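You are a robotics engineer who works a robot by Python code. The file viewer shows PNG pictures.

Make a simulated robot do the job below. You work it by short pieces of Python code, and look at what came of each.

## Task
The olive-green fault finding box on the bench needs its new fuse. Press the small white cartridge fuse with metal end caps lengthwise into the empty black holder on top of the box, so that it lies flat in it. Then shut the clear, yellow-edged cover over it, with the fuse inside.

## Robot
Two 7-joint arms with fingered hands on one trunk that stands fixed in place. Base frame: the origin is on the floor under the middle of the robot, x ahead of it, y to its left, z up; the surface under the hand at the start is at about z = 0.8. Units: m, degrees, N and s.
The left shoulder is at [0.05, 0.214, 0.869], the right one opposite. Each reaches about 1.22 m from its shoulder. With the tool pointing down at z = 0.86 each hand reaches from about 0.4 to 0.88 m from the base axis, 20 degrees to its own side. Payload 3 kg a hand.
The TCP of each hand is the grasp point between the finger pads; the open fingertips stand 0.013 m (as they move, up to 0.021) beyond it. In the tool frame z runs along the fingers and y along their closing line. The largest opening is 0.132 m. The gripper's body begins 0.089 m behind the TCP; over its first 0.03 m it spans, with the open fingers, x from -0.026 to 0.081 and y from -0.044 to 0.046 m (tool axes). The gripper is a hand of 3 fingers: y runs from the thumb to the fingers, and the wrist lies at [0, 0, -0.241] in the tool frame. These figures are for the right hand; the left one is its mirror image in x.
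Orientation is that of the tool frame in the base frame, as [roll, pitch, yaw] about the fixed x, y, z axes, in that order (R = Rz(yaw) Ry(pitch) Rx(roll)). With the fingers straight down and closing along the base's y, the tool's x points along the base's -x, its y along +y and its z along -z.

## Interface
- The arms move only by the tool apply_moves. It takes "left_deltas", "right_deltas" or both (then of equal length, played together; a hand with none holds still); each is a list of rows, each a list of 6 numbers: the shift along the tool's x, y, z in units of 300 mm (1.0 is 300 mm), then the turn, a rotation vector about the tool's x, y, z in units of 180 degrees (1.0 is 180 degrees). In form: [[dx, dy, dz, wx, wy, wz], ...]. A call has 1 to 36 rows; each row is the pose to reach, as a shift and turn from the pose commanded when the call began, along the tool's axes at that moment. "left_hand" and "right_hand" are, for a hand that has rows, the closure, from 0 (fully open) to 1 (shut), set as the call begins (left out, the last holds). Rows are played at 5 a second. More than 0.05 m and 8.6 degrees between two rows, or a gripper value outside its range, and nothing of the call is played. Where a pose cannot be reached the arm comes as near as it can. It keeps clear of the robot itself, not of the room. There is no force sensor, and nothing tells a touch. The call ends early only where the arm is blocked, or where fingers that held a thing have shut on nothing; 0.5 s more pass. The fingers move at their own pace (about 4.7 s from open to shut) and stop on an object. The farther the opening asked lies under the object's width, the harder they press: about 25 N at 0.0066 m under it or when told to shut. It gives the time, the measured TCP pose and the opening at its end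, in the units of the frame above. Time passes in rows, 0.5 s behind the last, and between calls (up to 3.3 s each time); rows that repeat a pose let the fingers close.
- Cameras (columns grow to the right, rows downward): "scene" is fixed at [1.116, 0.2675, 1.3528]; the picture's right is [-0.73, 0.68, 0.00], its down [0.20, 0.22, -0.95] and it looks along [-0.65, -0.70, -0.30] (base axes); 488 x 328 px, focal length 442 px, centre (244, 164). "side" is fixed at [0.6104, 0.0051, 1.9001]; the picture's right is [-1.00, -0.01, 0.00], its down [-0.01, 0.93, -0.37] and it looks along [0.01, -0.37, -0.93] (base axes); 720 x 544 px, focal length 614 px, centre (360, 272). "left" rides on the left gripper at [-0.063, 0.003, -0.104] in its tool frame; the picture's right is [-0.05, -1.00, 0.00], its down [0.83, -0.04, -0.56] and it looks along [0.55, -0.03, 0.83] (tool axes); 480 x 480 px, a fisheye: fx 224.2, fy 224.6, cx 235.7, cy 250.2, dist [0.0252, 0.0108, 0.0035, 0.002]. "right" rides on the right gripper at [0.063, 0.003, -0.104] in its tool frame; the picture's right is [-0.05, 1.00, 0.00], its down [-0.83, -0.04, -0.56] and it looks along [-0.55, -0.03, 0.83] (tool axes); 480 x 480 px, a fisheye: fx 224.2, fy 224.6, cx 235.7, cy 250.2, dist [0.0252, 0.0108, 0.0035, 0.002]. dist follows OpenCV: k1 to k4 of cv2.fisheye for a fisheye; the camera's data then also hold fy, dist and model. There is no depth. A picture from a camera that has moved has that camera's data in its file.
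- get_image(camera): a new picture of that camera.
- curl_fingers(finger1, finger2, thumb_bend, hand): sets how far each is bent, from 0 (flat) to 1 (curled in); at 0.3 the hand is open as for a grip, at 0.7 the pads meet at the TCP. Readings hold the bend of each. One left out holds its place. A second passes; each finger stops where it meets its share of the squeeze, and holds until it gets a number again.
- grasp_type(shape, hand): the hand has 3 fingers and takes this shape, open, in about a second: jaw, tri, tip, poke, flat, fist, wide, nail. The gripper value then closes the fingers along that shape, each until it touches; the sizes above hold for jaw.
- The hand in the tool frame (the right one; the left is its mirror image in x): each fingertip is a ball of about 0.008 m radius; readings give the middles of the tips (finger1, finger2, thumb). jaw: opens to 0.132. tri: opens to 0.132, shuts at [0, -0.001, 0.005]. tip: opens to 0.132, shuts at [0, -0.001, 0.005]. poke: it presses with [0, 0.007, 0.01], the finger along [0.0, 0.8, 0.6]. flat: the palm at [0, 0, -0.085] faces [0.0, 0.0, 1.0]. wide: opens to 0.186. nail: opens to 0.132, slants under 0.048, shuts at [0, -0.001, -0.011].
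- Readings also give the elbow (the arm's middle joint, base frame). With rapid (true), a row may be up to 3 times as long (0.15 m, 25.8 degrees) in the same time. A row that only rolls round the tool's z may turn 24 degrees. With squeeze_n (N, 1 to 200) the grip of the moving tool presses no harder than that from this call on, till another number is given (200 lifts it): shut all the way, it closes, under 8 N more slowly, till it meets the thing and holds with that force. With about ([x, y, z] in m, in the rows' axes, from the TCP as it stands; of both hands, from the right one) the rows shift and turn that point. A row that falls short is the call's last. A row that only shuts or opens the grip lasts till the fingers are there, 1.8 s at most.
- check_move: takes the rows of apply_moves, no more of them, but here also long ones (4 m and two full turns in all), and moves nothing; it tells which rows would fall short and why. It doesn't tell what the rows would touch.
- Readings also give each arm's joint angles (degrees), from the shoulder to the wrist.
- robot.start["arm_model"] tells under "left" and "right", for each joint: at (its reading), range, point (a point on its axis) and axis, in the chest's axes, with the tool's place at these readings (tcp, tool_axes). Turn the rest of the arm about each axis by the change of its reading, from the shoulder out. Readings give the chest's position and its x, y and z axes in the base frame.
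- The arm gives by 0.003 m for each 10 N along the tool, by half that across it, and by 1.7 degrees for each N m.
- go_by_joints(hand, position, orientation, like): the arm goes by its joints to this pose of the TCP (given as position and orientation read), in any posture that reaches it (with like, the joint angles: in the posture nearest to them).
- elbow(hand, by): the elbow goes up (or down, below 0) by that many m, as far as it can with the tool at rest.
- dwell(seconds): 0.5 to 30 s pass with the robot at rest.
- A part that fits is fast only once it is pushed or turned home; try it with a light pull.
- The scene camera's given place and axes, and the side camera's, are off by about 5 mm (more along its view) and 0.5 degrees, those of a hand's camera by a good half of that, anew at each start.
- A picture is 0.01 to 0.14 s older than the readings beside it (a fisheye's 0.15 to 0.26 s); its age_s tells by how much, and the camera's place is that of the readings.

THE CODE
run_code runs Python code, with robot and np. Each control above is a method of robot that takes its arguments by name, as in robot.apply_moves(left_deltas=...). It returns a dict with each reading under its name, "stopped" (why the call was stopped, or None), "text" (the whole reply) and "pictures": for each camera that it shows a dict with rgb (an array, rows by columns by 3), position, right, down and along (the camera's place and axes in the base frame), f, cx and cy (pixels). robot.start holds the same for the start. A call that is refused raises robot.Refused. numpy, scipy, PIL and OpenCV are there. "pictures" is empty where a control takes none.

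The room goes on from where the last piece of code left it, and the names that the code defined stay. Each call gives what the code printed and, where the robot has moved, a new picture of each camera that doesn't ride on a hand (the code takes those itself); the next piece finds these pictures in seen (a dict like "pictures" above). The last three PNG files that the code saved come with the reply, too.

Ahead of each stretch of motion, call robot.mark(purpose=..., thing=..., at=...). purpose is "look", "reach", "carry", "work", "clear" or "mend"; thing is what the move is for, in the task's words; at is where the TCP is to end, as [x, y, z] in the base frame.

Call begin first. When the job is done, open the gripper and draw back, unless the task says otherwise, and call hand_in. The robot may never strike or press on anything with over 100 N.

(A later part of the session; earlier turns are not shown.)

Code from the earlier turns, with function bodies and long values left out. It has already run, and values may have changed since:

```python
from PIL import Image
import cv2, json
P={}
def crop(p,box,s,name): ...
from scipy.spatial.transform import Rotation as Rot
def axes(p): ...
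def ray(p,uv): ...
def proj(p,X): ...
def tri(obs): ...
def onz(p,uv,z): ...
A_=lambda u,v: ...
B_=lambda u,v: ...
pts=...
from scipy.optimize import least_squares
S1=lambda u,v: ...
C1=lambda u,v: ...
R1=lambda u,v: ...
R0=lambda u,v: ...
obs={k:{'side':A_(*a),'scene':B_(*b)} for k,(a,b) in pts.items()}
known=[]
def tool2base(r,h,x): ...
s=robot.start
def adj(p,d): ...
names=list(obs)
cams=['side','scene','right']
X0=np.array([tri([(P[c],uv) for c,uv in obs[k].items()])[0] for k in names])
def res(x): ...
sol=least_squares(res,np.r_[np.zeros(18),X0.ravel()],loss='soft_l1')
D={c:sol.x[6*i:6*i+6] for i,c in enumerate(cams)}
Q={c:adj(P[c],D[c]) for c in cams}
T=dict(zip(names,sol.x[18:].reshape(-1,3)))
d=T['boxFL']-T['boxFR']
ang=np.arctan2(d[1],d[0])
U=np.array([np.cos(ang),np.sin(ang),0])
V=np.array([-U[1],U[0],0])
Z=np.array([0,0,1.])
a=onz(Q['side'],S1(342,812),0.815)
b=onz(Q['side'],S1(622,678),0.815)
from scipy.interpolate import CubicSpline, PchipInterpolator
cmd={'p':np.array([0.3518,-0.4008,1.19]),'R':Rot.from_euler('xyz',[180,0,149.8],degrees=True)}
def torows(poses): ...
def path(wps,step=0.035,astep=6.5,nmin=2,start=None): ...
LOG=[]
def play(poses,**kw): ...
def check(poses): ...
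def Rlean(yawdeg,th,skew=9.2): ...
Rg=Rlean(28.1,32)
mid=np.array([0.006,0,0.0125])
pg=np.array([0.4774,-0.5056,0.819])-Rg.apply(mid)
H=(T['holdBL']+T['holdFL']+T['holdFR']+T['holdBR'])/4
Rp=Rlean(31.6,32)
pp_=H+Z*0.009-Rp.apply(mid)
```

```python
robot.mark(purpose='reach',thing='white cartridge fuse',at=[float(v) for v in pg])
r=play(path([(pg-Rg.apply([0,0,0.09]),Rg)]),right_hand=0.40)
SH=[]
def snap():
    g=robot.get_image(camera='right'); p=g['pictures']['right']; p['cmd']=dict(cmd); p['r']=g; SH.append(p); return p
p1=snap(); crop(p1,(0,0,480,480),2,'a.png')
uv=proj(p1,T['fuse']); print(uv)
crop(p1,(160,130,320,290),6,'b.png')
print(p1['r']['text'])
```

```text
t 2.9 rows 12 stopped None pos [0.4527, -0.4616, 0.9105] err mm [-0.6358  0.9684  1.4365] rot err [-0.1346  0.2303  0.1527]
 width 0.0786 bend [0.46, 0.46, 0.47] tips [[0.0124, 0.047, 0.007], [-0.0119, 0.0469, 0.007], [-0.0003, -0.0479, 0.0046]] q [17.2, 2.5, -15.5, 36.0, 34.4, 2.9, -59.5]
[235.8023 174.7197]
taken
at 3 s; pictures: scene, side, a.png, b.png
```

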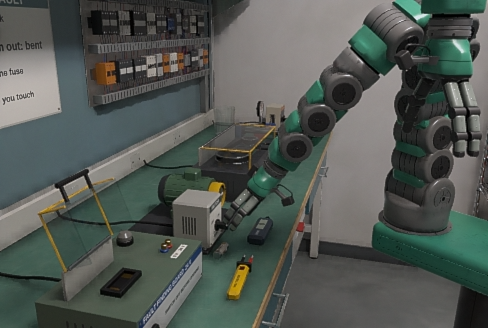

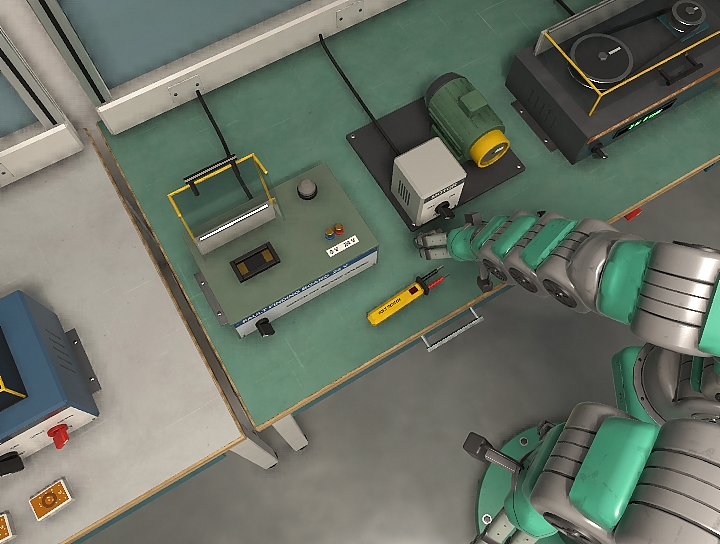

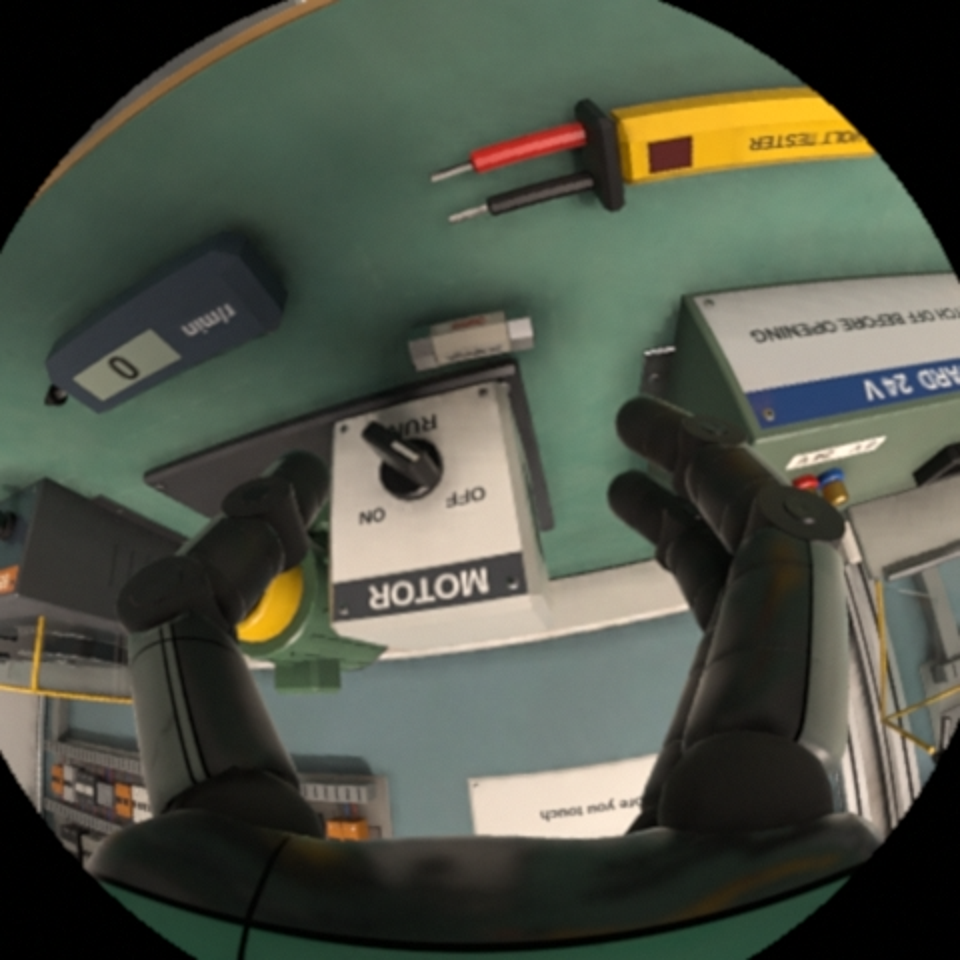

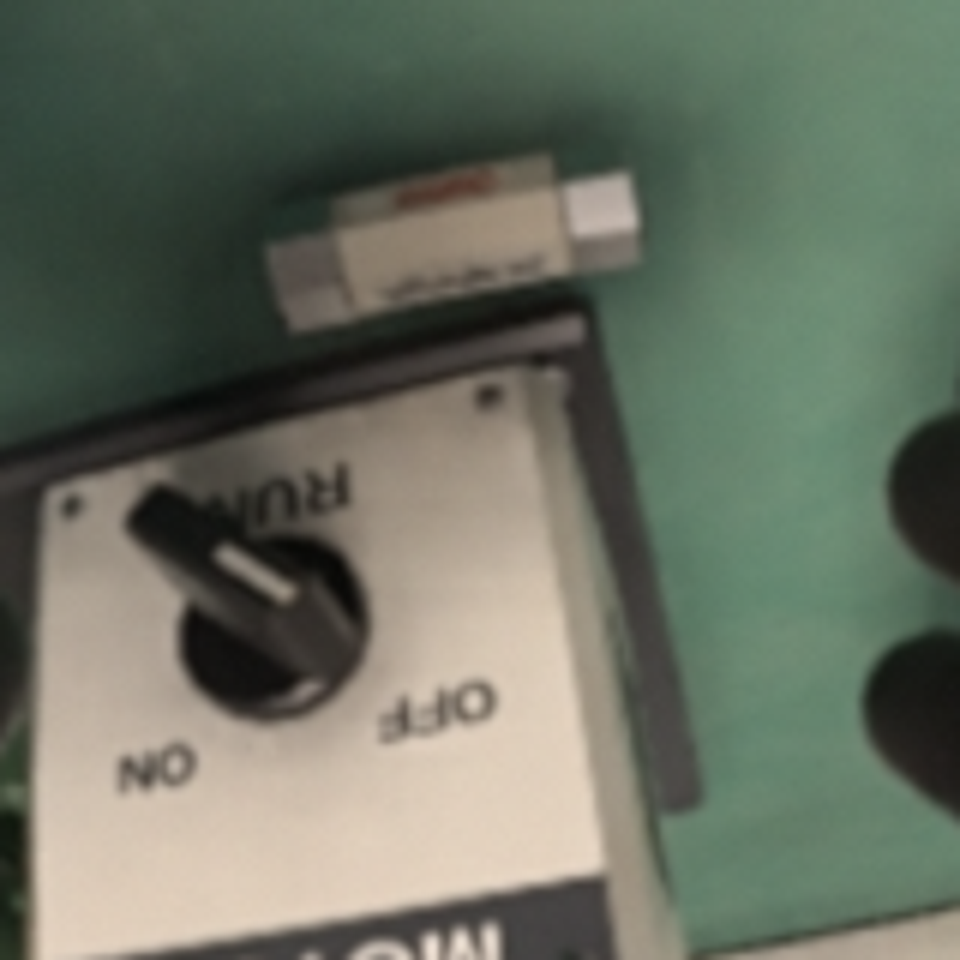

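```python
def pose_of(r): return np.array(r['right_position']),Rot.from_euler('xyz',r['right_orientation'],degrees=True)
pm,Rm=pose_of(LOG[-1][1])
c0=Rm.inv().apply(p1['position']-pm); M0=Rm.inv().as_matrix()@axes(p1); print(c0,M0)
pm_,Rm_=pose_of(robot.start); print(Rm_.inv().apply(P['right']['position']-pm_),Rm_.inv().as_matrix()@axes(P['right']))
print(p1['r'].keys())
def handcam(p,R,dc=np.zeros(6),base=p1):
    q={k:base[k] for k in ['f','fy','cx','cy','dist','model','rgb']}
    q['position']=p+R.apply(c0+dc[:3]); M=R.as_matrix()@Rot.from_rotvec(dc[3:]).as_matrix()@M0
    q['right'],q['down'],q['along']=M.T; return q
def overlay(q,box,s,name,lines=(),gain=1.0,gamma=1.0):
    im=Image.fromarray(q['rgb']).crop(box); im=np.array(im.resize((im.width*s,im.height*s),Image.BICUBIC))
    im=np.clip(255*gain*(im/255.)**gamma,0,255).astype(np.uint8).copy()
    for L in lines:
        L=np.array(L); 
        if len(L)<20: L=np.vstack([np.linspace(a,b,6) for a,b in zip(L,L[1:])])
        uv=(np.array([proj(q,x) for x in L])-box[:2])*s
        cv2.polylines(im,[np.round(uv*16).astype(np.int32)],False,(255,0,255),1,cv2.LINE_AA,4)
    Image.fromarray(im).save(name)
def ball(q,c,r=0.008):
    d=np.array(c)-q['position']; d/=np.linalg.norm(d); a=np.cross(d,[1,0.3,0.2]); a/=np.linalg.norm(a); b=np.cross(d,a)
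    t=np.linspace(0,2*np.pi,40)[:,None]; return np.array(c)+r*(np.cos(t)*a+np.sin(t)*b)
qt=handcam(np.zeros(3),Rot.identity())
overlay(qt,(90,170,380,300),4,'a.png',[ball(qt,c) for c in LOG[-1][1]['right_fingertips']],gamma=0.6)
qs=handcam(np.zeros(3),Rot.identity(),base=P['right'])
overlay(qs,(70,170,420,300),4,'c.png',[ball(qs,c) for c in robot.start['right_fingertips']],gamma=0.6)
def fuse_lines(c,R,L=0.058,w=0.022,Lb=0.037):
    rr=w/2/np.cos(np.pi/8); a=np.radians(22.5+45*np.arange(9)); out=[]
    for x in [-L/2,L/2]: out.append(c+R.apply(np.c_[np.full(9,x),rr*np.cos(a),rr*np.sin(a)]))
    for i in range(8): out.append([out[0][i],out[1][i]])
    return out
q1=handcam(cmd['p'],cmd['R'])
overlay(q1,(195,140,280,200),14,'b.png',[],gamma=0.8)
```

```text
[ 0.0636  0.0029 -0.1019] [[-0.0531 -0.8303 -0.5548]
 [ 0.9986 -0.0437 -0.0301]
 [ 0.0007 -0.5556  0.8314]]
[ 0.0614  0.0048 -0.1025] [[-0.0552 -0.8295 -0.5557]
 [ 0.9985 -0.0466 -0.0296]
 [-0.0013 -0.5565  0.8308]]
dict_keys(['stopped', 'text', 'taken', 'pictures'])
at 3 s; pictures: a.png, c.png, b.png
```

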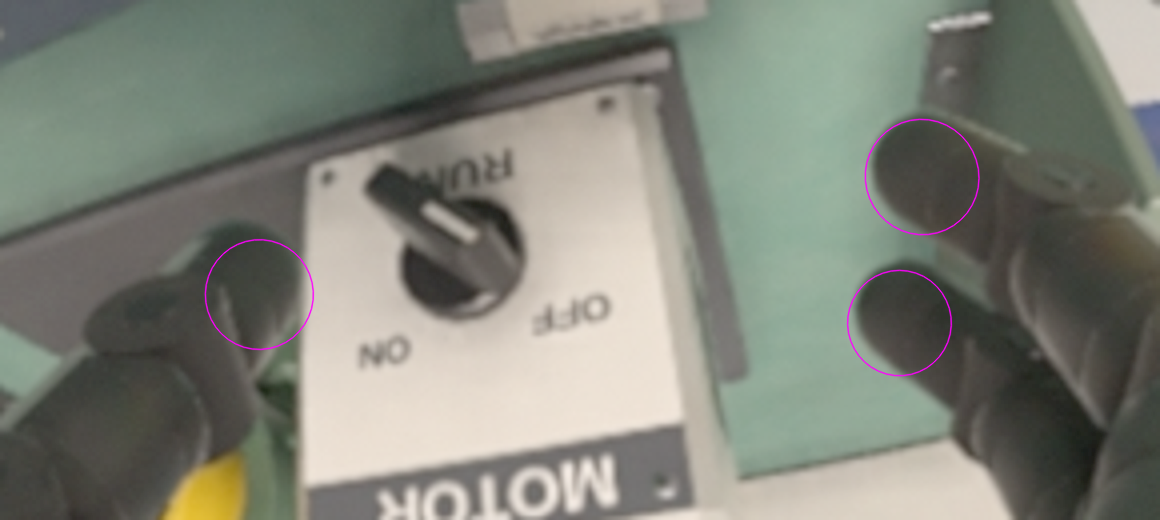

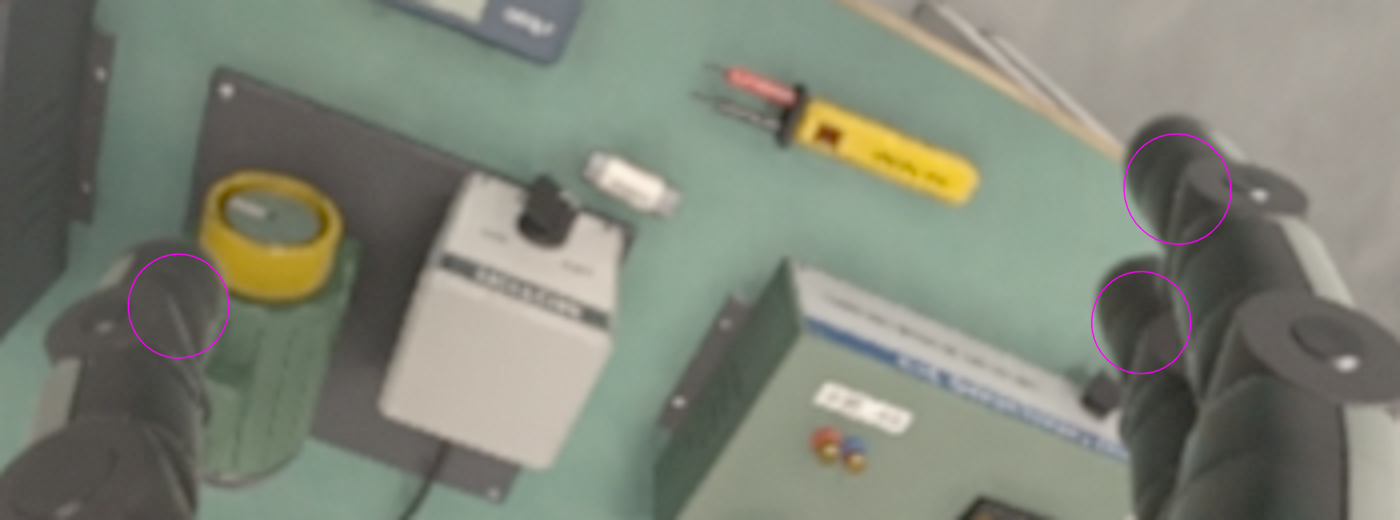

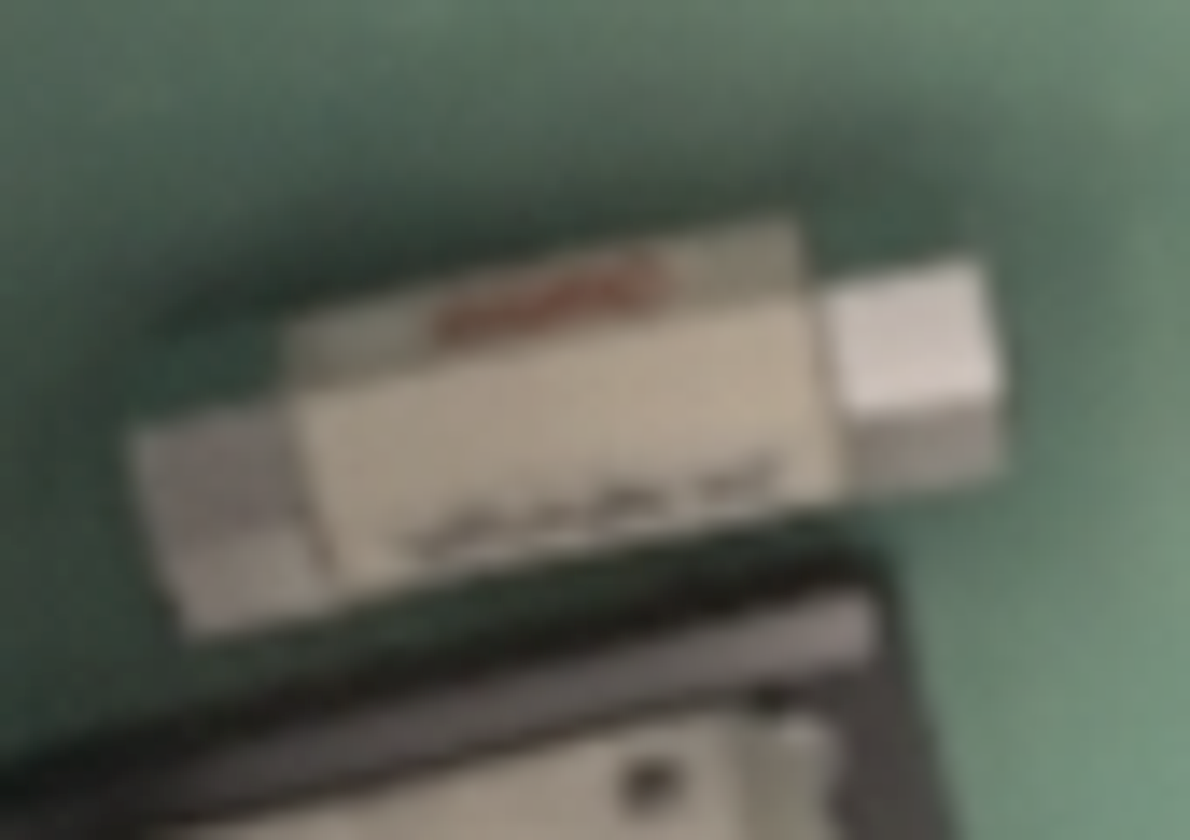

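```python
c0=np.array([0.063,0.003,-0.1037]); M0=Rot.from_matrix(np.array([M0,Rm_.inv().as_matrix()@axes(P['right'])])).mean().as_matrix()
def toolpose(p,r,c):
    R2=Rot.from_matrix(axes(p)@M0.T); p1_,R1_=pose_of(r)
    R=Rot.from_matrix(np.array([R2.as_matrix(),R1_.as_matrix(),c['R'].as_matrix()])).mean()
    p2=p['position']-R.apply(c0)
    print('read-cmd',(p1_-c['p'])*1000,'cam-cmd',(p2-c['p'])*1000,np.degrees((R2*c['R'].inv()).as_rotvec()))
    return (p1_+p2+c['p'])/3,R
HP={'right':toolpose(P['right'],robot.start,{'p':np.array([0.3518,-0.4008,1.19]),'R':Rot.from_euler('xyz',[180,0,149.8],degrees=True)}),'h1':toolpose(p1,LOG[-1][1],cmd)}
HI={'right':P['right'],'h1':p1}
F1=lambda u,v:(195+u/14,140+v/14); G1=lambda u,v:(160+u/6,130+v/6); W=lambda u,v:(u/2,v/2)
obs['knobmark']['h1']=G1(255,572); obs['knoblow']['h1']=G1(142,500); obs['knobbase']['h1']=G1(274,628)
obs['boxFR']['h1']=W(753,440); obs['label']['h1']=W(837,452); obs['platecorner']['h1']=G1(588,298); obs['motBF']['h1']=G1(518,368)
obs['covHR']['h1']=W(880,583); obs['covTRtip']['h1']=W(934,751)
obs['redtip']={'side':A_(1198,576),'h1':W(431,180),'right':R0(281,35)}
obs['blktip']={'side':A_(1174,545),'h1':W(449,219),'right':R0(267,70)}
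obs['win']={'side':A_(1054,640),'h1':W(670,155),'right':R0(434,120),'scene':B_(1109,591)}
fo=[('h1',F1(978,258),1,22.5),('h1',F1(1003,390),1,67.5),('h1',F1(1004,470),1,112.5),('h1',F1(128,435),-1,22.5),('h1',F1(155,560),-1,67.5),('h1',F1(188,640),-1,112.5),('h1',F1(797,213),0.62,-22.5),('h1',F1(283,325),-0.62,-22.5),
 ('side',S1(365,850),1,22.5),('side',S1(638,712),-1,22.5),('side',S1(328,775),1,112.5),('side',S1(602,640),-1,112.5)]
def bundle():
    global names,T,Q,dc,fp
    names=list(obs); hs=list(HP); fx=['side','scene']
    def unpack(x):
        Q={c:adj(P[c],x[6*i:6*i+6]) for i,c in enumerate(fx)}; dc=x[12:18]
        for i,h in enumerate(hs):
            d=x[21+6*i:27+6*i]; Q[h]=handcam(HP[h][0]+d[:3],Rot.from_rotvec(d[3:])*HP[h][1],dc,HI[h])
        return Q,dc,x[18:21],x[21+6*len(hs):].reshape(-1,3)
    def res(x):
        Q,dc,fp,X=unpack(x); r=[]
        for i in range(2): r+=list(x[6*i:6*i+3]/0.004)+list(x[6*i+3:6*i+6]/np.radians(0.4))
        r+=list(dc[:3]/0.0017)+list(dc[3:]/np.radians(0.25))
        for i in range(len(hs)): d=x[21+6*i:27+6*i]; r+=list(d[:3]/0.0005)+list(d[3:]/np.radians(0.1))
        for k,Xk in zip(names,X):
            for c,uv in obs[k].items(): r+=list((proj(Q[c],Xk)-uv)/0.5)
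        for c,uv,Xk in known: r+=list((proj(Q[c],Xk)-uv)/0.8)
        Rf=Rot.from_euler('z',fp[0]); rr=fp[2]/2/np.cos(np.pi/8)
        for c,uv,e,a in fo:
            a=np.radians(a); r+=list((proj(Q[c],X[0]+Rf.apply([e*fp[1]/2,rr*np.cos(a),rr*np.sin(a)]))-uv)/0.5)
        return np.array(r)
    x0=np.zeros(21+6*len(hs)); x0[18:21]=[0.49,0.058,0.022]
    Q0=unpack(x0)[0]
    X0=np.array([tri([(Q0[c],uv) for c,uv in obs[k].items()])[0] for k in names])
    sol=least_squares(res,np.r_[x0,X0.ravel()],loss='soft_l1',x_scale=0.001,max_nfev=30)
    Q,dc,fp,X=unpack(sol.x); T=dict(zip(names,X)); print(sol.cost,sol.x[:18].reshape(3,6),np.degrees(fp[0]),fp[1:],sol.x[21:21+6*len(hs)].reshape(-1,6))
bundle()
for k in names:
    e=T[k]-T['fuse']; print(k,T[k],np.array([e@U,e@V]),{c:np.round(proj(Q[c],T[k])-uv,1).tolist() for c,uv in obs[k].items()})
overlay(Q['h1'],(195,140,280,200),12,'b.png',fuse_lines(T['fuse'],Rot.from_euler('z',fp[0]),fp[1],fp[2]),gamma=0.8)
```

```text
read-cmd [-1.2  0.5  1.1] cam-cmd [ 1.1033  1.1797 -0.0885] [ 0.0322 -0.0581  0.0406]
read-cmd [-0.6358  0.9684  1.4365] cam-cmd [-0.4834  0.5787 -0.4726] [-0.1321  0.3162  0.176 ]
42.8732090034228 [[-0.0051 -0.0013 -0.0039  0.0004  0.0022  0.0011]
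 [ 0.0005  0.0012  0.0007  0.0021  0.0047  0.002 ]
 [-0.0045  0.0007  0.0004  0.0013  0.0032  0.0029]] 28.07597498426672 [0.0562 0.0195] [[-0.0001  0.0001  0.0001  0.0004  0.0005  0.0001]
 [ 0.0001 -0.0003  0.0001 -0.      0.     -0.0007]]
fuse [ 0.4779 -0.505   0.8125] [0. 0.] {'side': [-0.6, -0.1], 'scene': [-0.4, 0.2], 'right': [0.2, -0.4]}
boxFR [ 0.5755 -0.4559  0.8899] [ 0.1088 -0.0094] {'side': [0.7, -1.2], 'scene': [0.2, 0.5], 'right': [-0.8, 1.3], 'h1': [0.4, -0.2]}
boxFL [ 0.8257 -0.3003  0.8888] [ 0.4034 -0.008 ] {'side': [-0.2, -0.2], 'scene': [0.2, 0.1]}
boxBL [ 0.9316 -0.4676  0.8894] [ 0.4059 -0.2059] {'side': [-0.1, -0.1], 'scene': [0.1, 0.0]}
holdBL [ 0.8378 -0.4089  0.9033] [ 0.3568 -0.1068] {'side': [0.1, 0.1], 'scene': [-0.1, -0.1]}
holdFL [ 0.8152 -0.3754  0.9042] [ 0.3551 -0.0664] {'side': [-0.0, -0.0], 'scene': [0.1, 0.0]}
holdFR [ 0.7498 -0.4157  0.9037] [ 0.2783 -0.0665] {'side': [-0.0, -0.0], 'scene': [0.1, 0.0]}
holdBR [ 0.772  -0.4491  0.9038] [ 0.2797 -0.1066] {'side': [0.2, 0.2], 'scene': [-0.3, -0.1]}
covTL [ 0.9076 -0.4566  1.0556] [ 0.3913 -0.184 ] {'side': [0.3, 0.2], 'scene': [-0.3, -0.1]}
covTLtip [ 0.8796 -0.4124  1.0738] [ 0.3906 -0.1317] {'side': [0.0, 0.0], 'scene': [-0.0, -0.0]}
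covTRtip [ 0.7555 -0.4892  1.0732] [ 0.2446 -0.1321] {'side': [-0.2, 0.5], 'scene': [0.1, -0.4], 'h1': [-0.3, -0.0]}
covHL [ 0.8877 -0.4252  0.953 ] [ 0.3908 -0.1468] {'side': [-0.3, -0.1], 'scene': [0.2, 0.0], 'right': [-0.1, -0.1]}
covHR [ 0.7633 -0.5013  0.9534] [ 0.245  -0.1464] {'side': [-0.3, -0.3], 'scene': [0.2, -0.1], 'right': [0.2, -1.0], 'h1': [-0.1, 0.0]}
hanL [ 0.8727 -0.4605  1.0949] [ 0.3595 -0.169 ] {'side': [-0.1, -0.1], 'scene': [0.2, 0.1]}
hanR [ 0.7999 -0.5033  1.096 ] [ 0.2751 -0.1673] {'side': [0.2, 0.2], 'scene': [-0.3, -0.1]}
red [ 0.6484 -0.48    0.9074] [ 0.1582 -0.0681] {'side': [0.4, 0.7], 'scene': [-0.3, 0.0], 'right': [-0.2, 0.9]}
blue [ 0.6647 -0.4695  0.9077] [ 0.1777 -0.0677] {'side': [0.3, 0.5], 'scene': [-0.2, 0.0], 'right': [-0.2, 0.7]}
motTF [ 0.5004 -0.5265  0.9288] [ 0.0079 -0.0301] {'side': [0.1, 0.2], 'scene': [-0.3, -0.1]}
motTR [ 0.4189 -0.5764  0.9328] [-0.0878 -0.0299] {'side': [0.1, 0.1], 'scene': [-0.2, -0.1]}
boxBR [ 0.6809 -0.6246  0.8885] [ 0.1102 -0.2083] {'side': [-0.0, 0.5], 'right': [-0.5, 0.5]}
label [ 0.6414 -0.4497  0.8917] [ 0.1682 -0.0386] {'side': [0.3, -0.2], 'scene': [-0.3, 0.1], 'right': [0.5, -0.1], 'h1': [0.0, 0.0]}
padL [ 0.8163 -0.4016  0.8953] [ 0.3424 -0.0893] {'side': [-0.0, -0.2], 'right': [0.2, -0.3]}
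padR [ 0.7749 -0.4273  0.8968] [ 0.2936 -0.0895] {'side': [-0.5, -0.5], 'right': [0.0, -0.2], 'scene': [0.7, 0.1]}
knobmark [ 0.4472 -0.5204  0.8684] [-0.0342  0.003 ] {'side': [-0.0, -0.1], 'scene': [-0.1, 0.4], 'right': [1.2, 0.2], 'h1': [-0.2, 0.1]}
knoblow [ 0.4329 -0.5325  0.849 ] [-0.0528  0.0002] {'side': [-0.8, -0.4], 'scene': [0.3, -0.1], 'right': [0.0, -0.6], 'h1': [-0.0, 0.0]}
knobbase [ 0.4552 -0.5453  0.8626] [-0.0405 -0.0224] {'side': [0.2, 0.2], 'scene': [0.3, 0.0], 'right': [-0.3, 0.8], 'h1': [0.1, -0.1]}
screw [ 0.5063 -0.5317  0.8163] [ 0.0102 -0.0377] {'side': [-0.2, -0.2], 'scene': [0.5, 0.1]}
platecorner [ 0.508  -0.5199  0.8071] [ 0.0178 -0.0285] {'side': [-0.0, 0.2], 'scene': [-0.1, -0.1], 'h1': [-0.1, 0.0]}
motBF [ 0.4956 -0.5275  0.8191] [ 0.0032 -0.0284] {'side': [-2.2, 1.3], 'scene': [0.1, -0.2], 'right': [-0.2, 0.2], 'h1': [-0.3, 0.1]}
redtip [ 0.4399 -0.4305  0.815 ] [0.0066 0.0834] {'side': [-0.1, -0.7], 'h1': [0.1, -0.0], 'right': [0.1, -0.8]}
blktip [ 0.4504 -0.4451  0.8139] [0.0079 0.0654] {'side': [-0.0, 0.0], 'h1': [0.1, 0.1], 'right': [-0.2, -0.8]}
win [ 0.5099 -0.3918  0.8245] [0.0865 0.0796] {'side': [-0.2, 0.1], 'h1': [-0.1, 0.1], 'right': [0.6, -0.2], 'scene': [0.1, -0.1]}
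at 3 s; pictures: b.png
```

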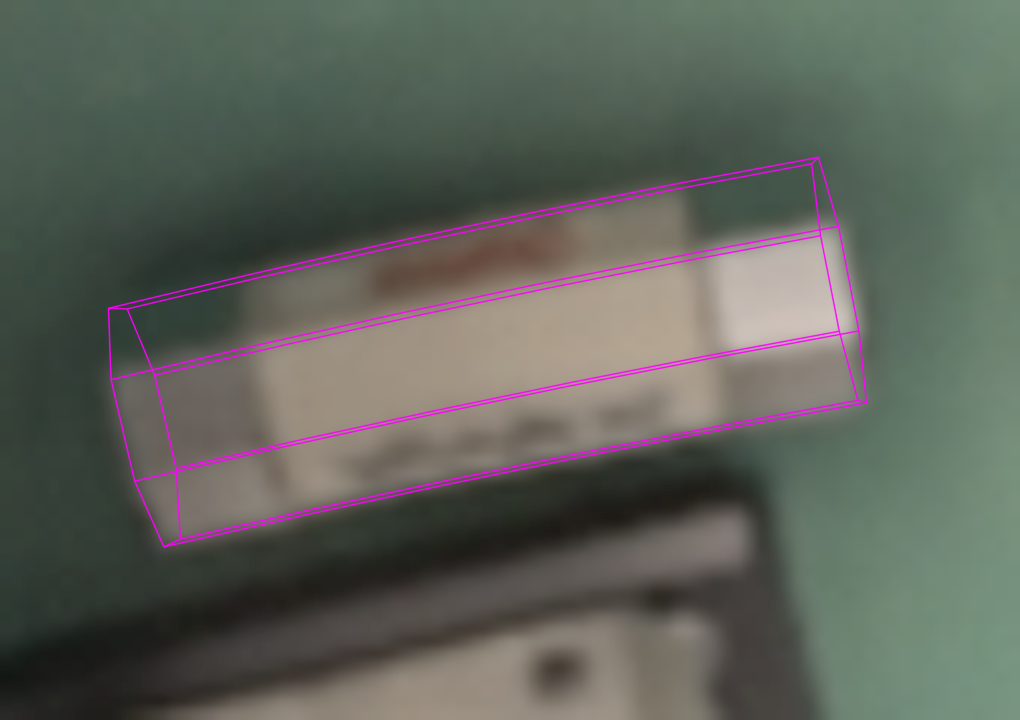

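```python
Rg=Rlean(28.1,32); mid=np.array([0.006,0,0.006])
pg=np.array([0.4777,-0.5053,0.8165])-Rg.apply(mid)
robot.mark(purpose='reach',thing='white cartridge fuse',at=[float(v) for v in pg])
r=play(path([(pg-Rg.apply([0,0,0.03]),Rg)],step=0.02),right_hand=0.40)
p2=snap(); HP['h2']=toolpose(p2,r,cmd); HI['h2']=p2
q2=handcam(*HP['h2'],dc,p2)
overlay(q2,(130,150,350,300),6,'a.png',fuse_lines(T['fuse'],Rot.from_euler('z',fp[0]),fp[1],fp[2])+[ball(q2,HP['h2'][0]+HP['h2'][1].apply(c)) for c in r['right_fingertips']],gamma=0.7)
overlay(q2,(180,170,290,240),12,'b.png',[],gamma=0.7)
sc=robot.get_image(camera='scene')['pictures']['scene']; crop(sc,(190,190,270,270),11,'c.png')
```

```text
t 4.3 rows 5 stopped None pos [0.4702, -0.4943, 0.85] err mm [-0.0341 -0.9458 -0.1683] rot err [-0.1857  0.3928  0.0479]
 width 0.0786 bend [0.46, 0.46, 0.47] tips [[0.0124, 0.047, 0.007], [-0.0119, 0.0469, 0.007], [-0.0003, -0.0479, 0.0046]] q [21.5, 6.0, -12.5, 35.6, 32.1, -0.9, -60.5]
read-cmd [-0.0341 -0.9458 -0.1683] cam-cmd [ 0.9435 -0.3315  0.2625] [-0.0997  0.4675  0.3253]
at 4 s; pictures: scene, side, a.png, b.png, c.png
```

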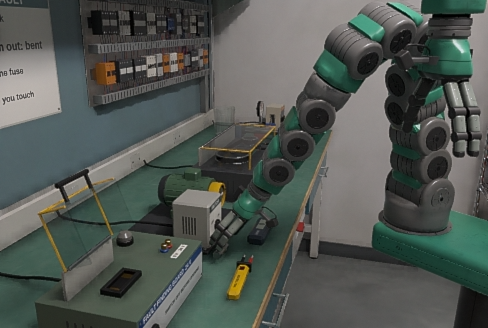

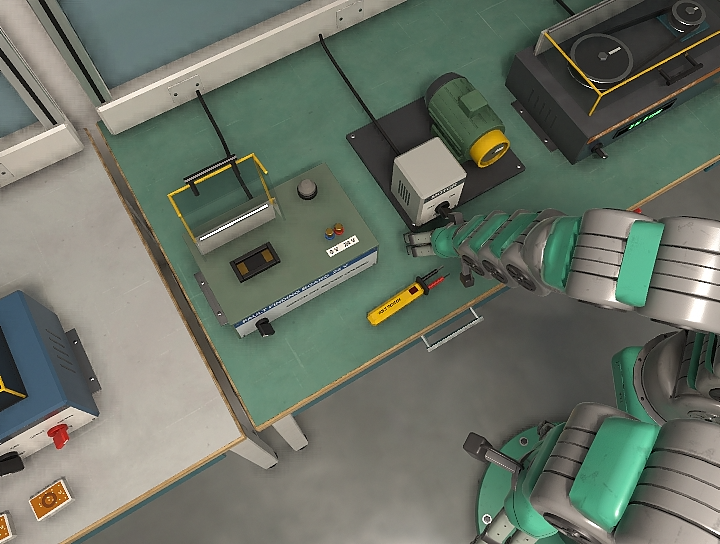

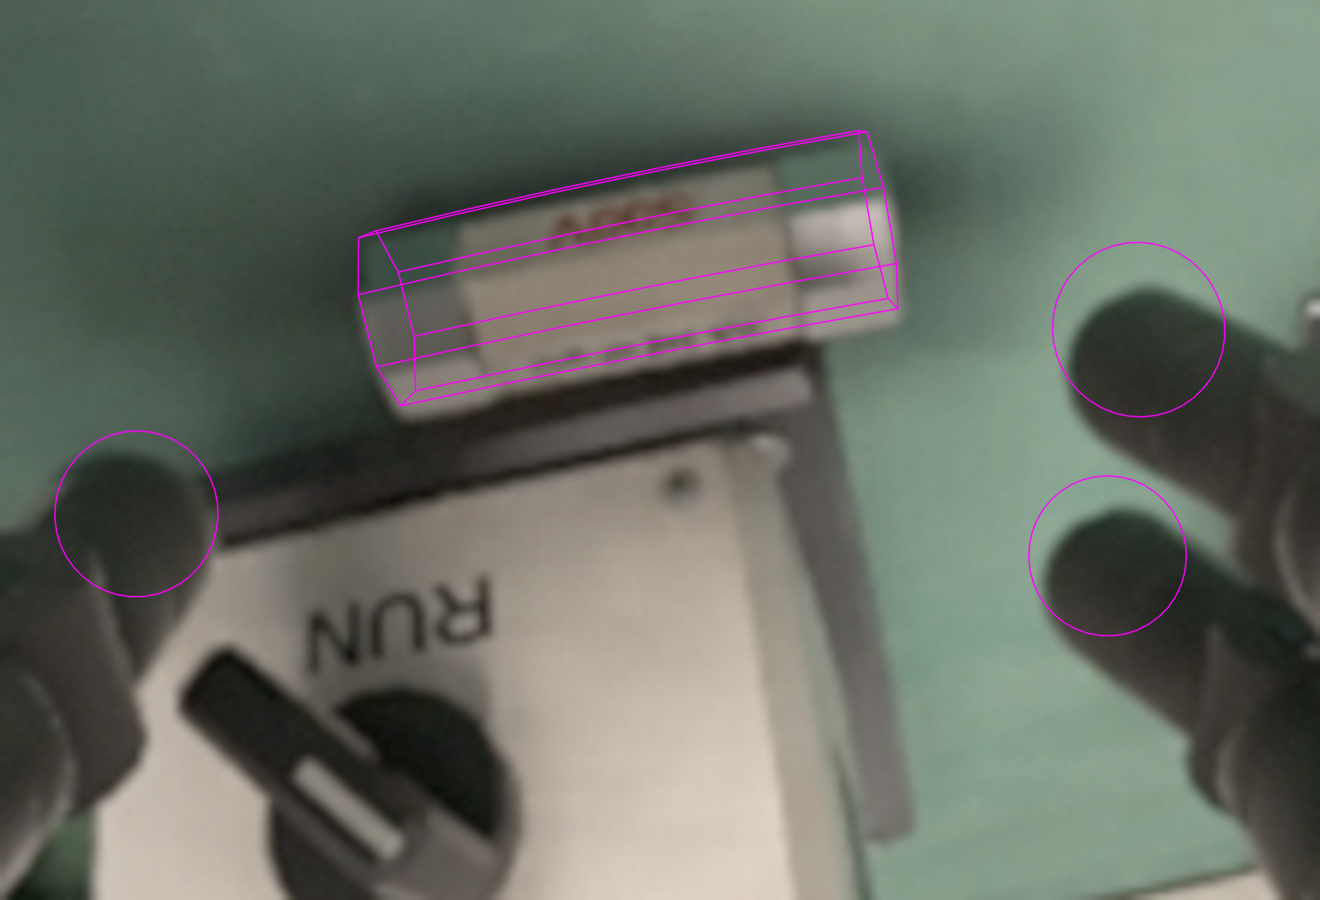

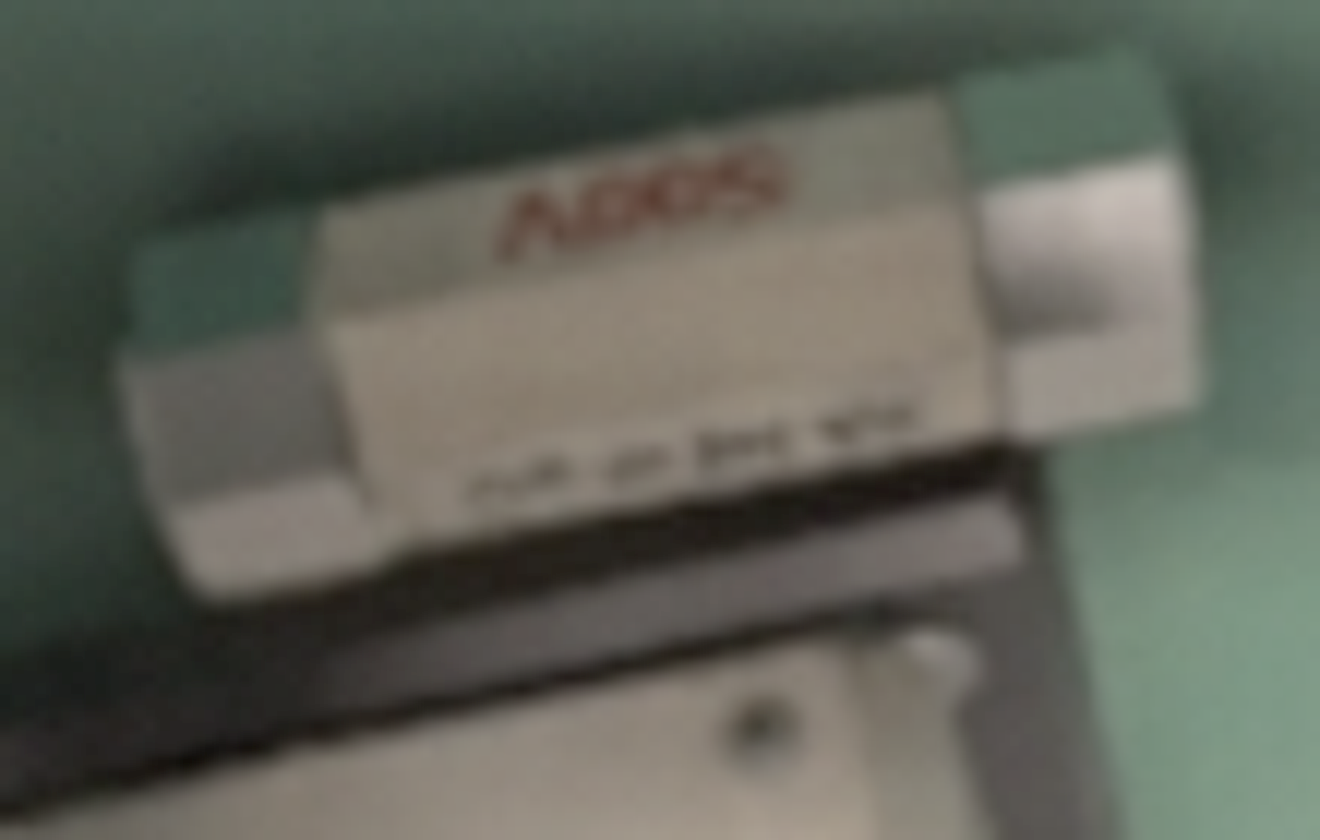

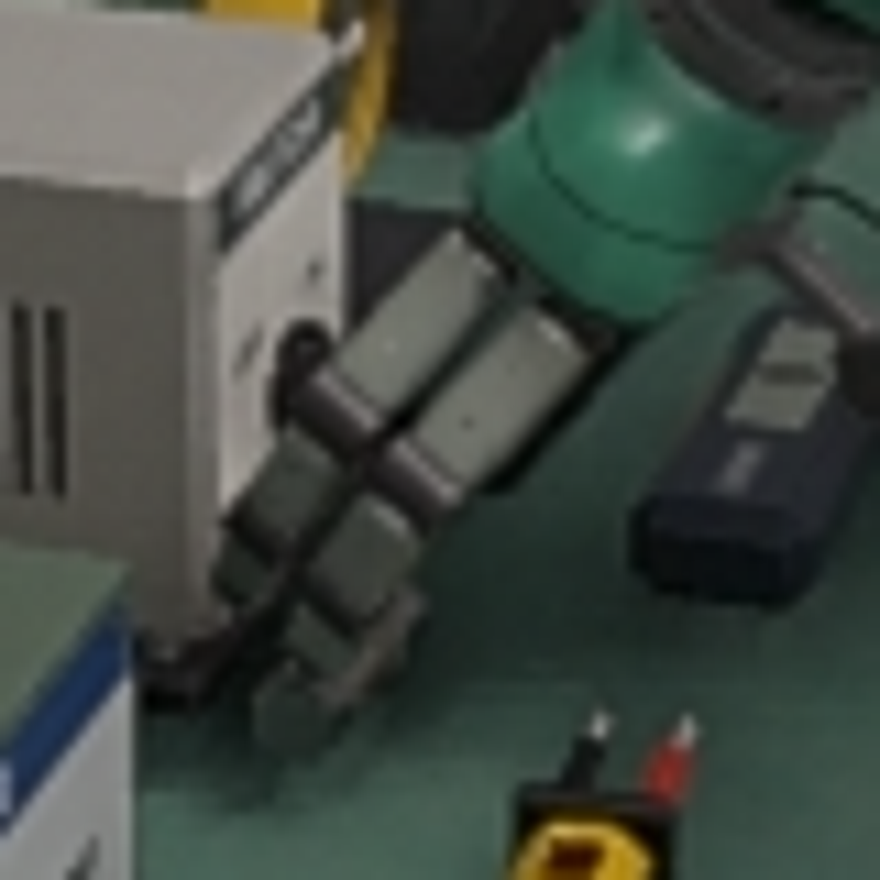

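```python
F2=lambda u,v:(180+u/12,170+v/12); G2=lambda u,v:(130+u/6,150+v/6)
fo+=[('h2',F2(1140,48),1,-22.5),('h2',F2(1182,150),1,22.5),('h2',F2(1200,310),1,67.5),('h2',F2(1203,410),1,112.5),('h2',F2(128,245),-1,-22.5),('h2',F2(118,365),-1,22.5),('h2',F2(155,512),-1,67.5),('h2',F2(205,603),-1,112.5)]
obs['knobmark']['h2']=G2(348,807); obs['knoblow']['h2']=G2(203,675); obs['knobbase']['h2']=G2(395,815)
obs['mscrew']={'h1':F1(650,788),'h2':F2(760,727),'right':R1(626,346),'scene':C1(556,715)}
tipobs=[]
for uv,c in zip([(1179,170),(1145,306),(175,289)],robot.start['right_fingertips']): tipobs.append(((70+uv[0]/4,170+uv[1]/4),c))
for uv,c in zip([(929,172),(909,312),(249,276)],LOG[-1][1]['right_fingertips']): tipobs.append(((90+uv[0]/4,170+uv[1]/4),c))
import inspect
def bundle():
    global names,T,Q,dc,fp
    names=list(obs); hs=list(HP); fx=['side','scene']
    def unpack(x):
        Q={c:adj(P[c],x[6*i:6*i+6]) for i,c in enumerate(fx)}; dc=x[12:18]
        for i,h in enumerate(hs):
            d=x[21+6*i:27+6*i]; Q[h]=handcam(HP[h][0]+d[:3],Rot.from_rotvec(d[3:])*HP[h][1],dc,HI[h])
        return Q,dc,x[18:21],x[21+6*len(hs):].reshape(-1,3)
    def res(x):
        Q,dc,fp,X=unpack(x); r=[]
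        for i in range(2): r+=list(x[6*i:6*i+3]/0.004)+list(x[6*i+3:6*i+6]/np.radians(0.4))
        r+=list(dc[:3]/0.0017)+list(dc[3:]/np.radians(0.25))
        for i in range(len(hs)): d=x[21+6*i:27+6*i]; r+=list(d[:3]/0.0005)+list(d[3:]/np.radians(0.12))
        for k,Xk in zip(names,X):
            for c,uv in obs[k].items(): r+=list((proj(Q[c],Xk)-uv)/0.6)
        for c,uv,Xk in known: r+=list((proj(Q[c],Xk)-uv)/0.8)
        qt=handcam(np.zeros(3),Rot.identity(),dc)
        for uv,c in tipobs: r+=list((proj(qt,c)-uv)/1.2)
        Rf=Rot.from_euler('z',fp[0]); rr=fp[2]/2/np.cos(np.pi/8)
        for c,uv,e,a in fo:
            a=np.radians(a); r+=list((proj(Q[c],X[0]+Rf.apply([e*fp[1]/2,rr*np.cos(a),rr*np.sin(a)]))-uv)/0.5)
        return np.array(r)
    x0=np.zeros(21+6*len(hs)); x0[18:21]=[0.49,0.058,0.022]
    Q0=unpack(x0)[0]
    X0=np.array([tri([(Q0[c],uv) for c,uv in obs[k].items()])[0] for k in names])
    sol=least_squares(res,np.r_[x0,X0.ravel()],loss='soft_l1',x_scale=0.001,max_nfev=25)
    Q,dc,fp,X=unpack(sol.x); T=dict(zip(names,X)); print(sol.cost,sol.x[:18].reshape(3,6),np.degrees(fp[0]),fp[1:],sol.x[21:21+6*len(hs)].reshape(-1,6))
def axes(p): return np.array([p['right'],p['down'],p['along']]).T
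bundle()
for k in ['fuse','knoblow','knobmark','platecorner','holdBL','holdFL','holdFR','holdBR','boxFR','label']:
    e=T[k]-T['fuse']; print(k,T[k],np.array([e@U,e@V]),'tool@grasp',Rg.inv().apply(T[k]-pg))
for c in r['right_fingertips']: print(pg+Rg.apply(c))
```

```text
48.78224292329807 [[-0.0034 -0.0012 -0.0025  0.0017  0.0045  0.0022]
 [ 0.0011  0.0016  0.0006  0.0041  0.0059  0.0026]
 [-0.0022 -0.0003  0.0019  0.0006  0.0003  0.001 ]] 27.799866405065494 [0.0563 0.0199] [[ 0.      0.0001  0.      0.0005  0.0002  0.0003]
 [ 0.0003 -0.0007  0.0005 -0.0002 -0.0002 -0.0009]
 [-0.0004  0.0001 -0.0002  0.0001 -0.0003 -0.0003]]
fuse [ 0.4772 -0.5048  0.8109] [0. 0.] tool@grasp [ 0.0095 -0.0007  0.0104]
knoblow [ 0.4327 -0.532   0.8483] [-0.0522  0.0002] tool@grasp [-0.021  -0.0486 -0.0197]
knobmark [ 0.4468 -0.5205  0.8666] [-0.0341  0.0026] tool@grasp [-0.0247 -0.0298 -0.0371]
platecorner [ 0.5075 -0.5198  0.8054] [ 0.0179 -0.0286] tool@grasp [-0.0075  0.0219  0.0296]
holdBL [ 0.838 -0.408  0.902] [ 0.358  -0.1067] tool@grasp [-0.0508  0.3776 -0.0221]
holdFL [ 0.8154 -0.3745  0.9029] [ 0.3563 -0.0662] tool@grasp [-0.0183  0.3681 -0.0442]
holdFR [ 0.7499 -0.415   0.9024] [ 0.2793 -0.0664] tool@grasp [-0.0344  0.2929 -0.0411]
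holdBR [ 0.7722 -0.4484  0.9025] [ 0.2807 -0.1065] tool@grasp [-0.0672  0.3021 -0.02  ]
boxFR [ 0.5752 -0.4556  0.888 ] [ 0.1092 -0.0095] tool@grasp [-0.0157  0.1143 -0.0535]
label [ 0.6413 -0.4494  0.8899] [ 0.1688 -0.0388] tool@grasp [-0.0283  0.1784 -0.0415]
[ 0.5203 -0.4843  0.8163]
[ 0.5263 -0.5041  0.829 ]
[ 0.4342 -0.5263  0.8169]
at 4 s; pictures: none, as the robot has not moved
```

```python
def Rpinch(yaw,th):
    return Rlean(yaw,th,9.45)*Rot.from_euler('x',-0.95,degrees=True)
Rg=Rpinch(27.9,32); print(Rg.apply([0.012,0.072,0.0012]))
mid=np.array([0.006,-0.0004,0.006])
pg=np.array([0.4772,-0.5048,0.8158])-Rg.apply(mid)
robot.mark(purpose='reach',thing='white cartridge fuse',at=[float(v) for v in pg])
r=play(path([(pg,Rg)],step=0.01),right_hand=0.45)
r=play([(pg,Rg)]*2,right_hand=0.63,squeeze_n=16)
p3=snap(); HP3=toolpose(p3,r,cmd)
q3=handcam(*HP3,dc,p3)
overlay(q3,(130,170,350,320),6,'a.png',fuse_lines(T['fuse'],Rot.from_euler('z',fp[0]),fp[1],fp[2])+[ball(q3,HP3[0]+HP3[1].apply(c)) for c in r['right_fingertips']],gamma=0.7)
sc=robot.get_image(camera='scene')['pictures']['scene']; crop(sc,(190,190,270,270),11,'c.png')
print(r['text'])
```

```text
[ 0.0645  0.0342 -0.    ]
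t 5.4 rows 4 stopped None pos [0.4774, -0.5052, 0.8238] err mm [-0.0703  1.5824 -0.2557] rot err [ 0.13    0.3138 -0.0562]
 width 0.0725 bend [0.48, 0.48, 0.48] tips [[0.0115, 0.0437, 0.0065], [-0.0115, 0.0445, 0.0059], [-0.0003, -0.0441, 0.0038]] q [23.4, 7.4, -10.6, 35.4, 30.5, -2.8, -61.1]
t 6.9 rows 2 stopped None pos [0.4776, -0.5051, 0.8243] err mm [0.1297 1.6824 0.2443] rot err [ 0.1548  0.2322 -0.004 ]
 width 0.0477 bend [0.52, 0.6, 0.56] tips [[0.0121, 0.0369, 0.0051], [-0.0122, 0.0246, 0.0044], [0.0003, -0.0322, 0.0043]] q [23.4, 7.4, -10.5, 35.5, 30.5, -2.8, -61.1]
read-cmd [0.1297 1.6824 0.2443] cam-cmd [1.0019 2.1419 0.7757] [-0.0204  0.3603  0.2097]
time: 6.9
left_position: [0.4359, -0.0252, 1.1903]
left_orientation: [-180.0, 0.0, 149.8]
left_width: 0.1321
left_shape: jaw
left_bend: [0.3, 0.3, 0.3]
left_fingertips: [[-0.0116, 0.074, 0.0052], [0.012, 0.0745, 0.0052], [-0.0001, -0.0747, 0.0035]]
left_joint angles: [-31.6, 3.2, -0.1, 16.8, 0.2, 34.4, 91.5]
left_elbow: [0.2234, 0.1076, 1.4892]
right_position: [0.4776, -0.5051, 0.8243]
right_orientation: [173.4, 31.3, 106.9]
right_width: 0.0477
right_shape: jaw
right_bend: [0.52, 0.6, 0.56]
right_fingertips: [[0.0121, 0.0369, 0.0051], [-0.0122, 0.0246, 0.0044], [0.0003, -0.0322, 0.0043]]
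right_joint angles: [23.4, 7.4, -10.5, 35.5, 30.5, -2.8, -61.1]
right_elbow: [0.3606, -0.2781, 1.2925]
right joints allow a turn about the tool's z of: [320.0, -230.0]
chest position: [0.0011, 0.0007, 0.9526]
chest axes: [[1.0, 0.0, 0.0], [0.0, 1.0, 0.0], [0.0, 0.0, 1.0]]
at 7 s; pictures: scene, side, a.png, c.png
```

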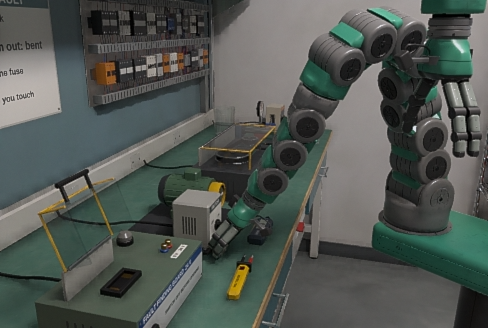

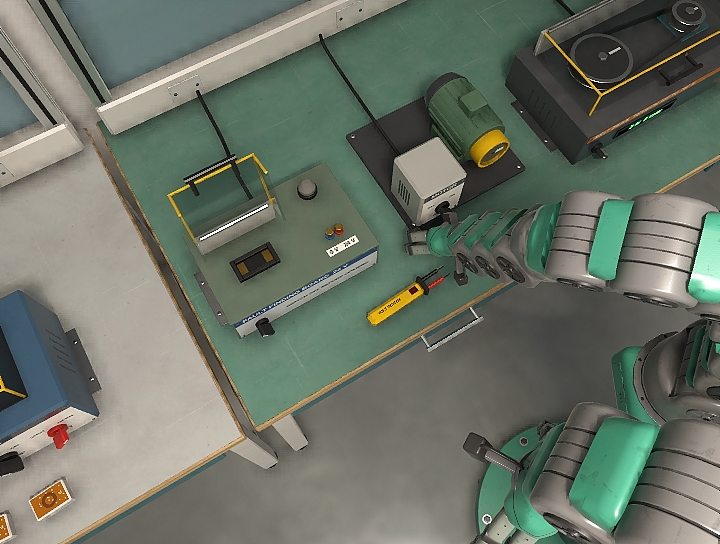

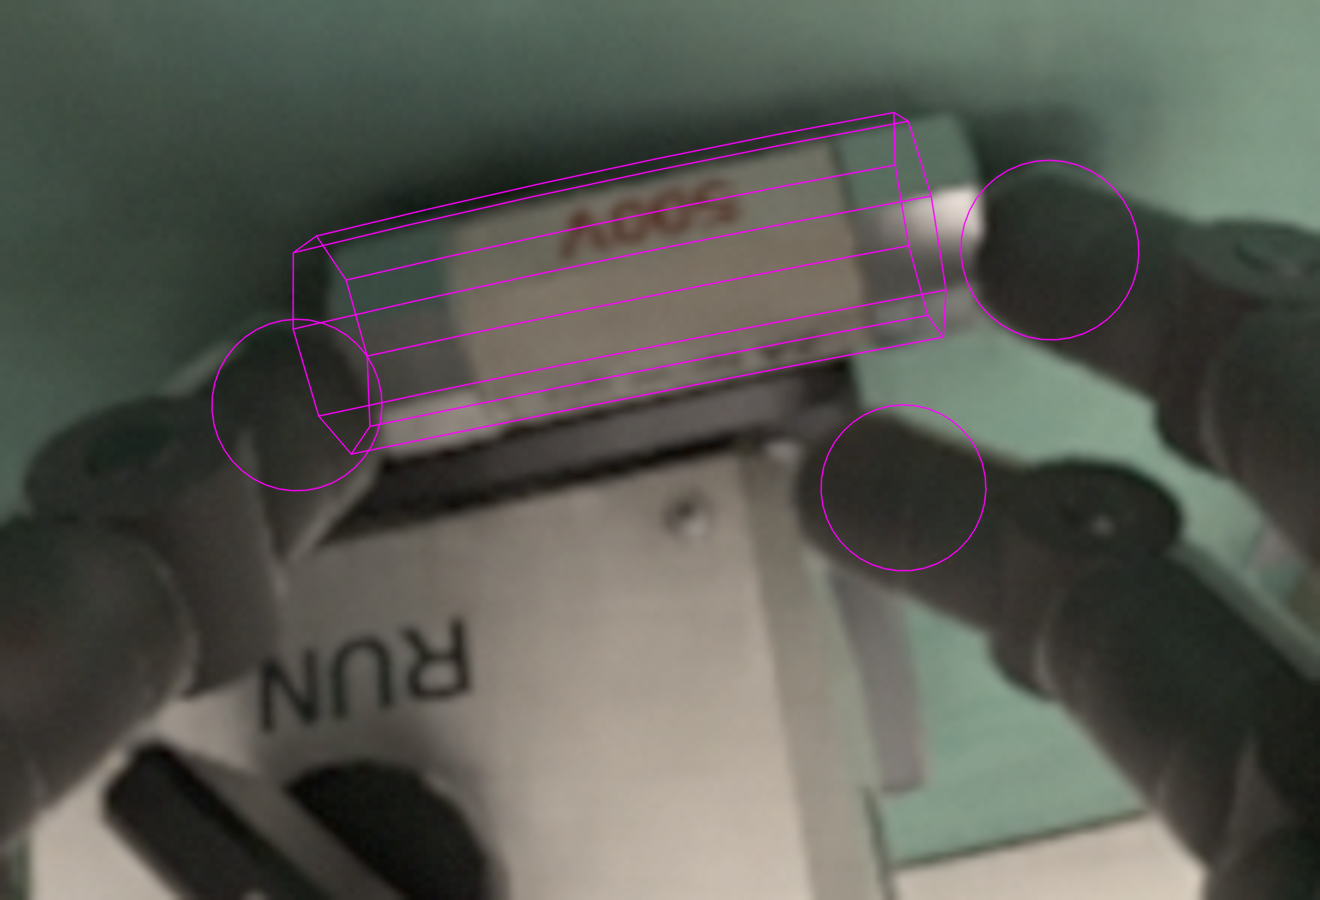

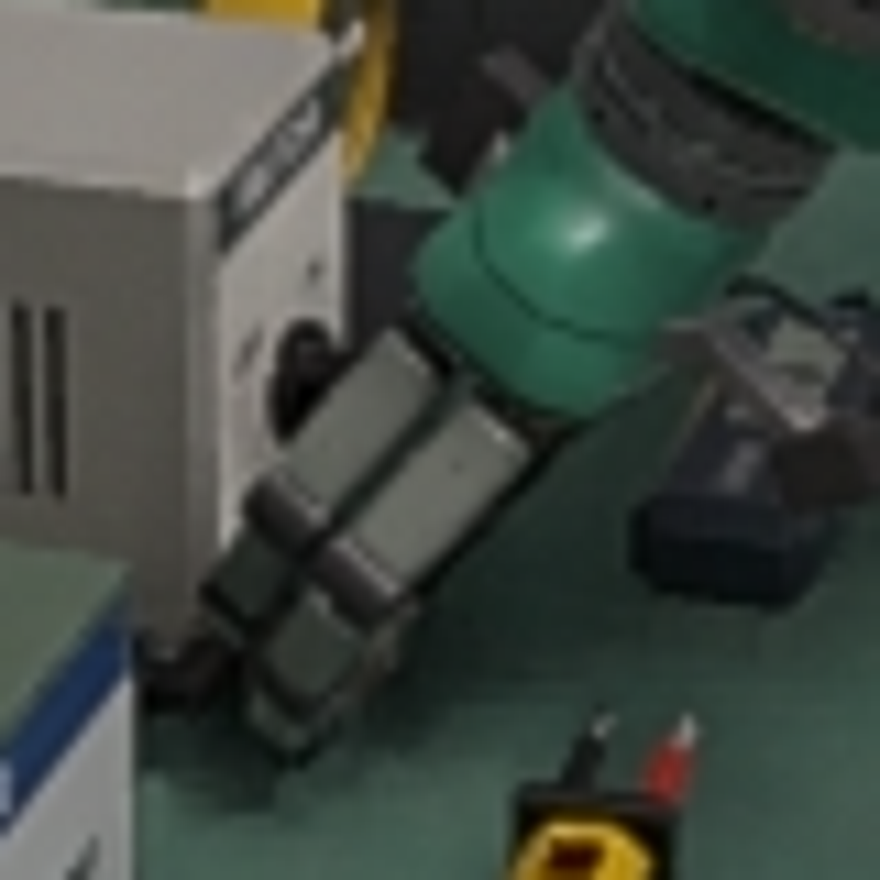

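```python
H=(T['holdBL']+T['holdFL']+T['holdFR']+T['holdBR'])/4
Rp=Rpinch(31.6,32); ph=H+Z*0.008-Rp.apply(mid+[0,0.003,0])
robot.mark(purpose='carry',thing='white cartridge fuse',at=[float(v) for v in ph])
r=play(path([(pg+Z*0.05+V*0.033,Rg)],step=0.016))
p4=snap()
overlay(p4,(130,170,350,320),6,'a.png',[],gamma=0.7)
```

```text
t 8.4 rows 5 stopped None pos [0.4611, -0.4791, 0.8744] err mm [ 0.9249 -0.4223  0.3443] rot err [-0.0118  0.0924 -0.0521]
 width 0.0484 bend [0.53, 0.58, 0.55] tips [[0.0117, 0.0355, 0.0054], [-0.0118, 0.0285, 0.0042], [-0.0002, -0.0336, 0.004]] q [19.7, 4.3, -12.6, 36.1, 31.4, -0.1, -59.1]
at 8 s; pictures: scene, side, a.png
```

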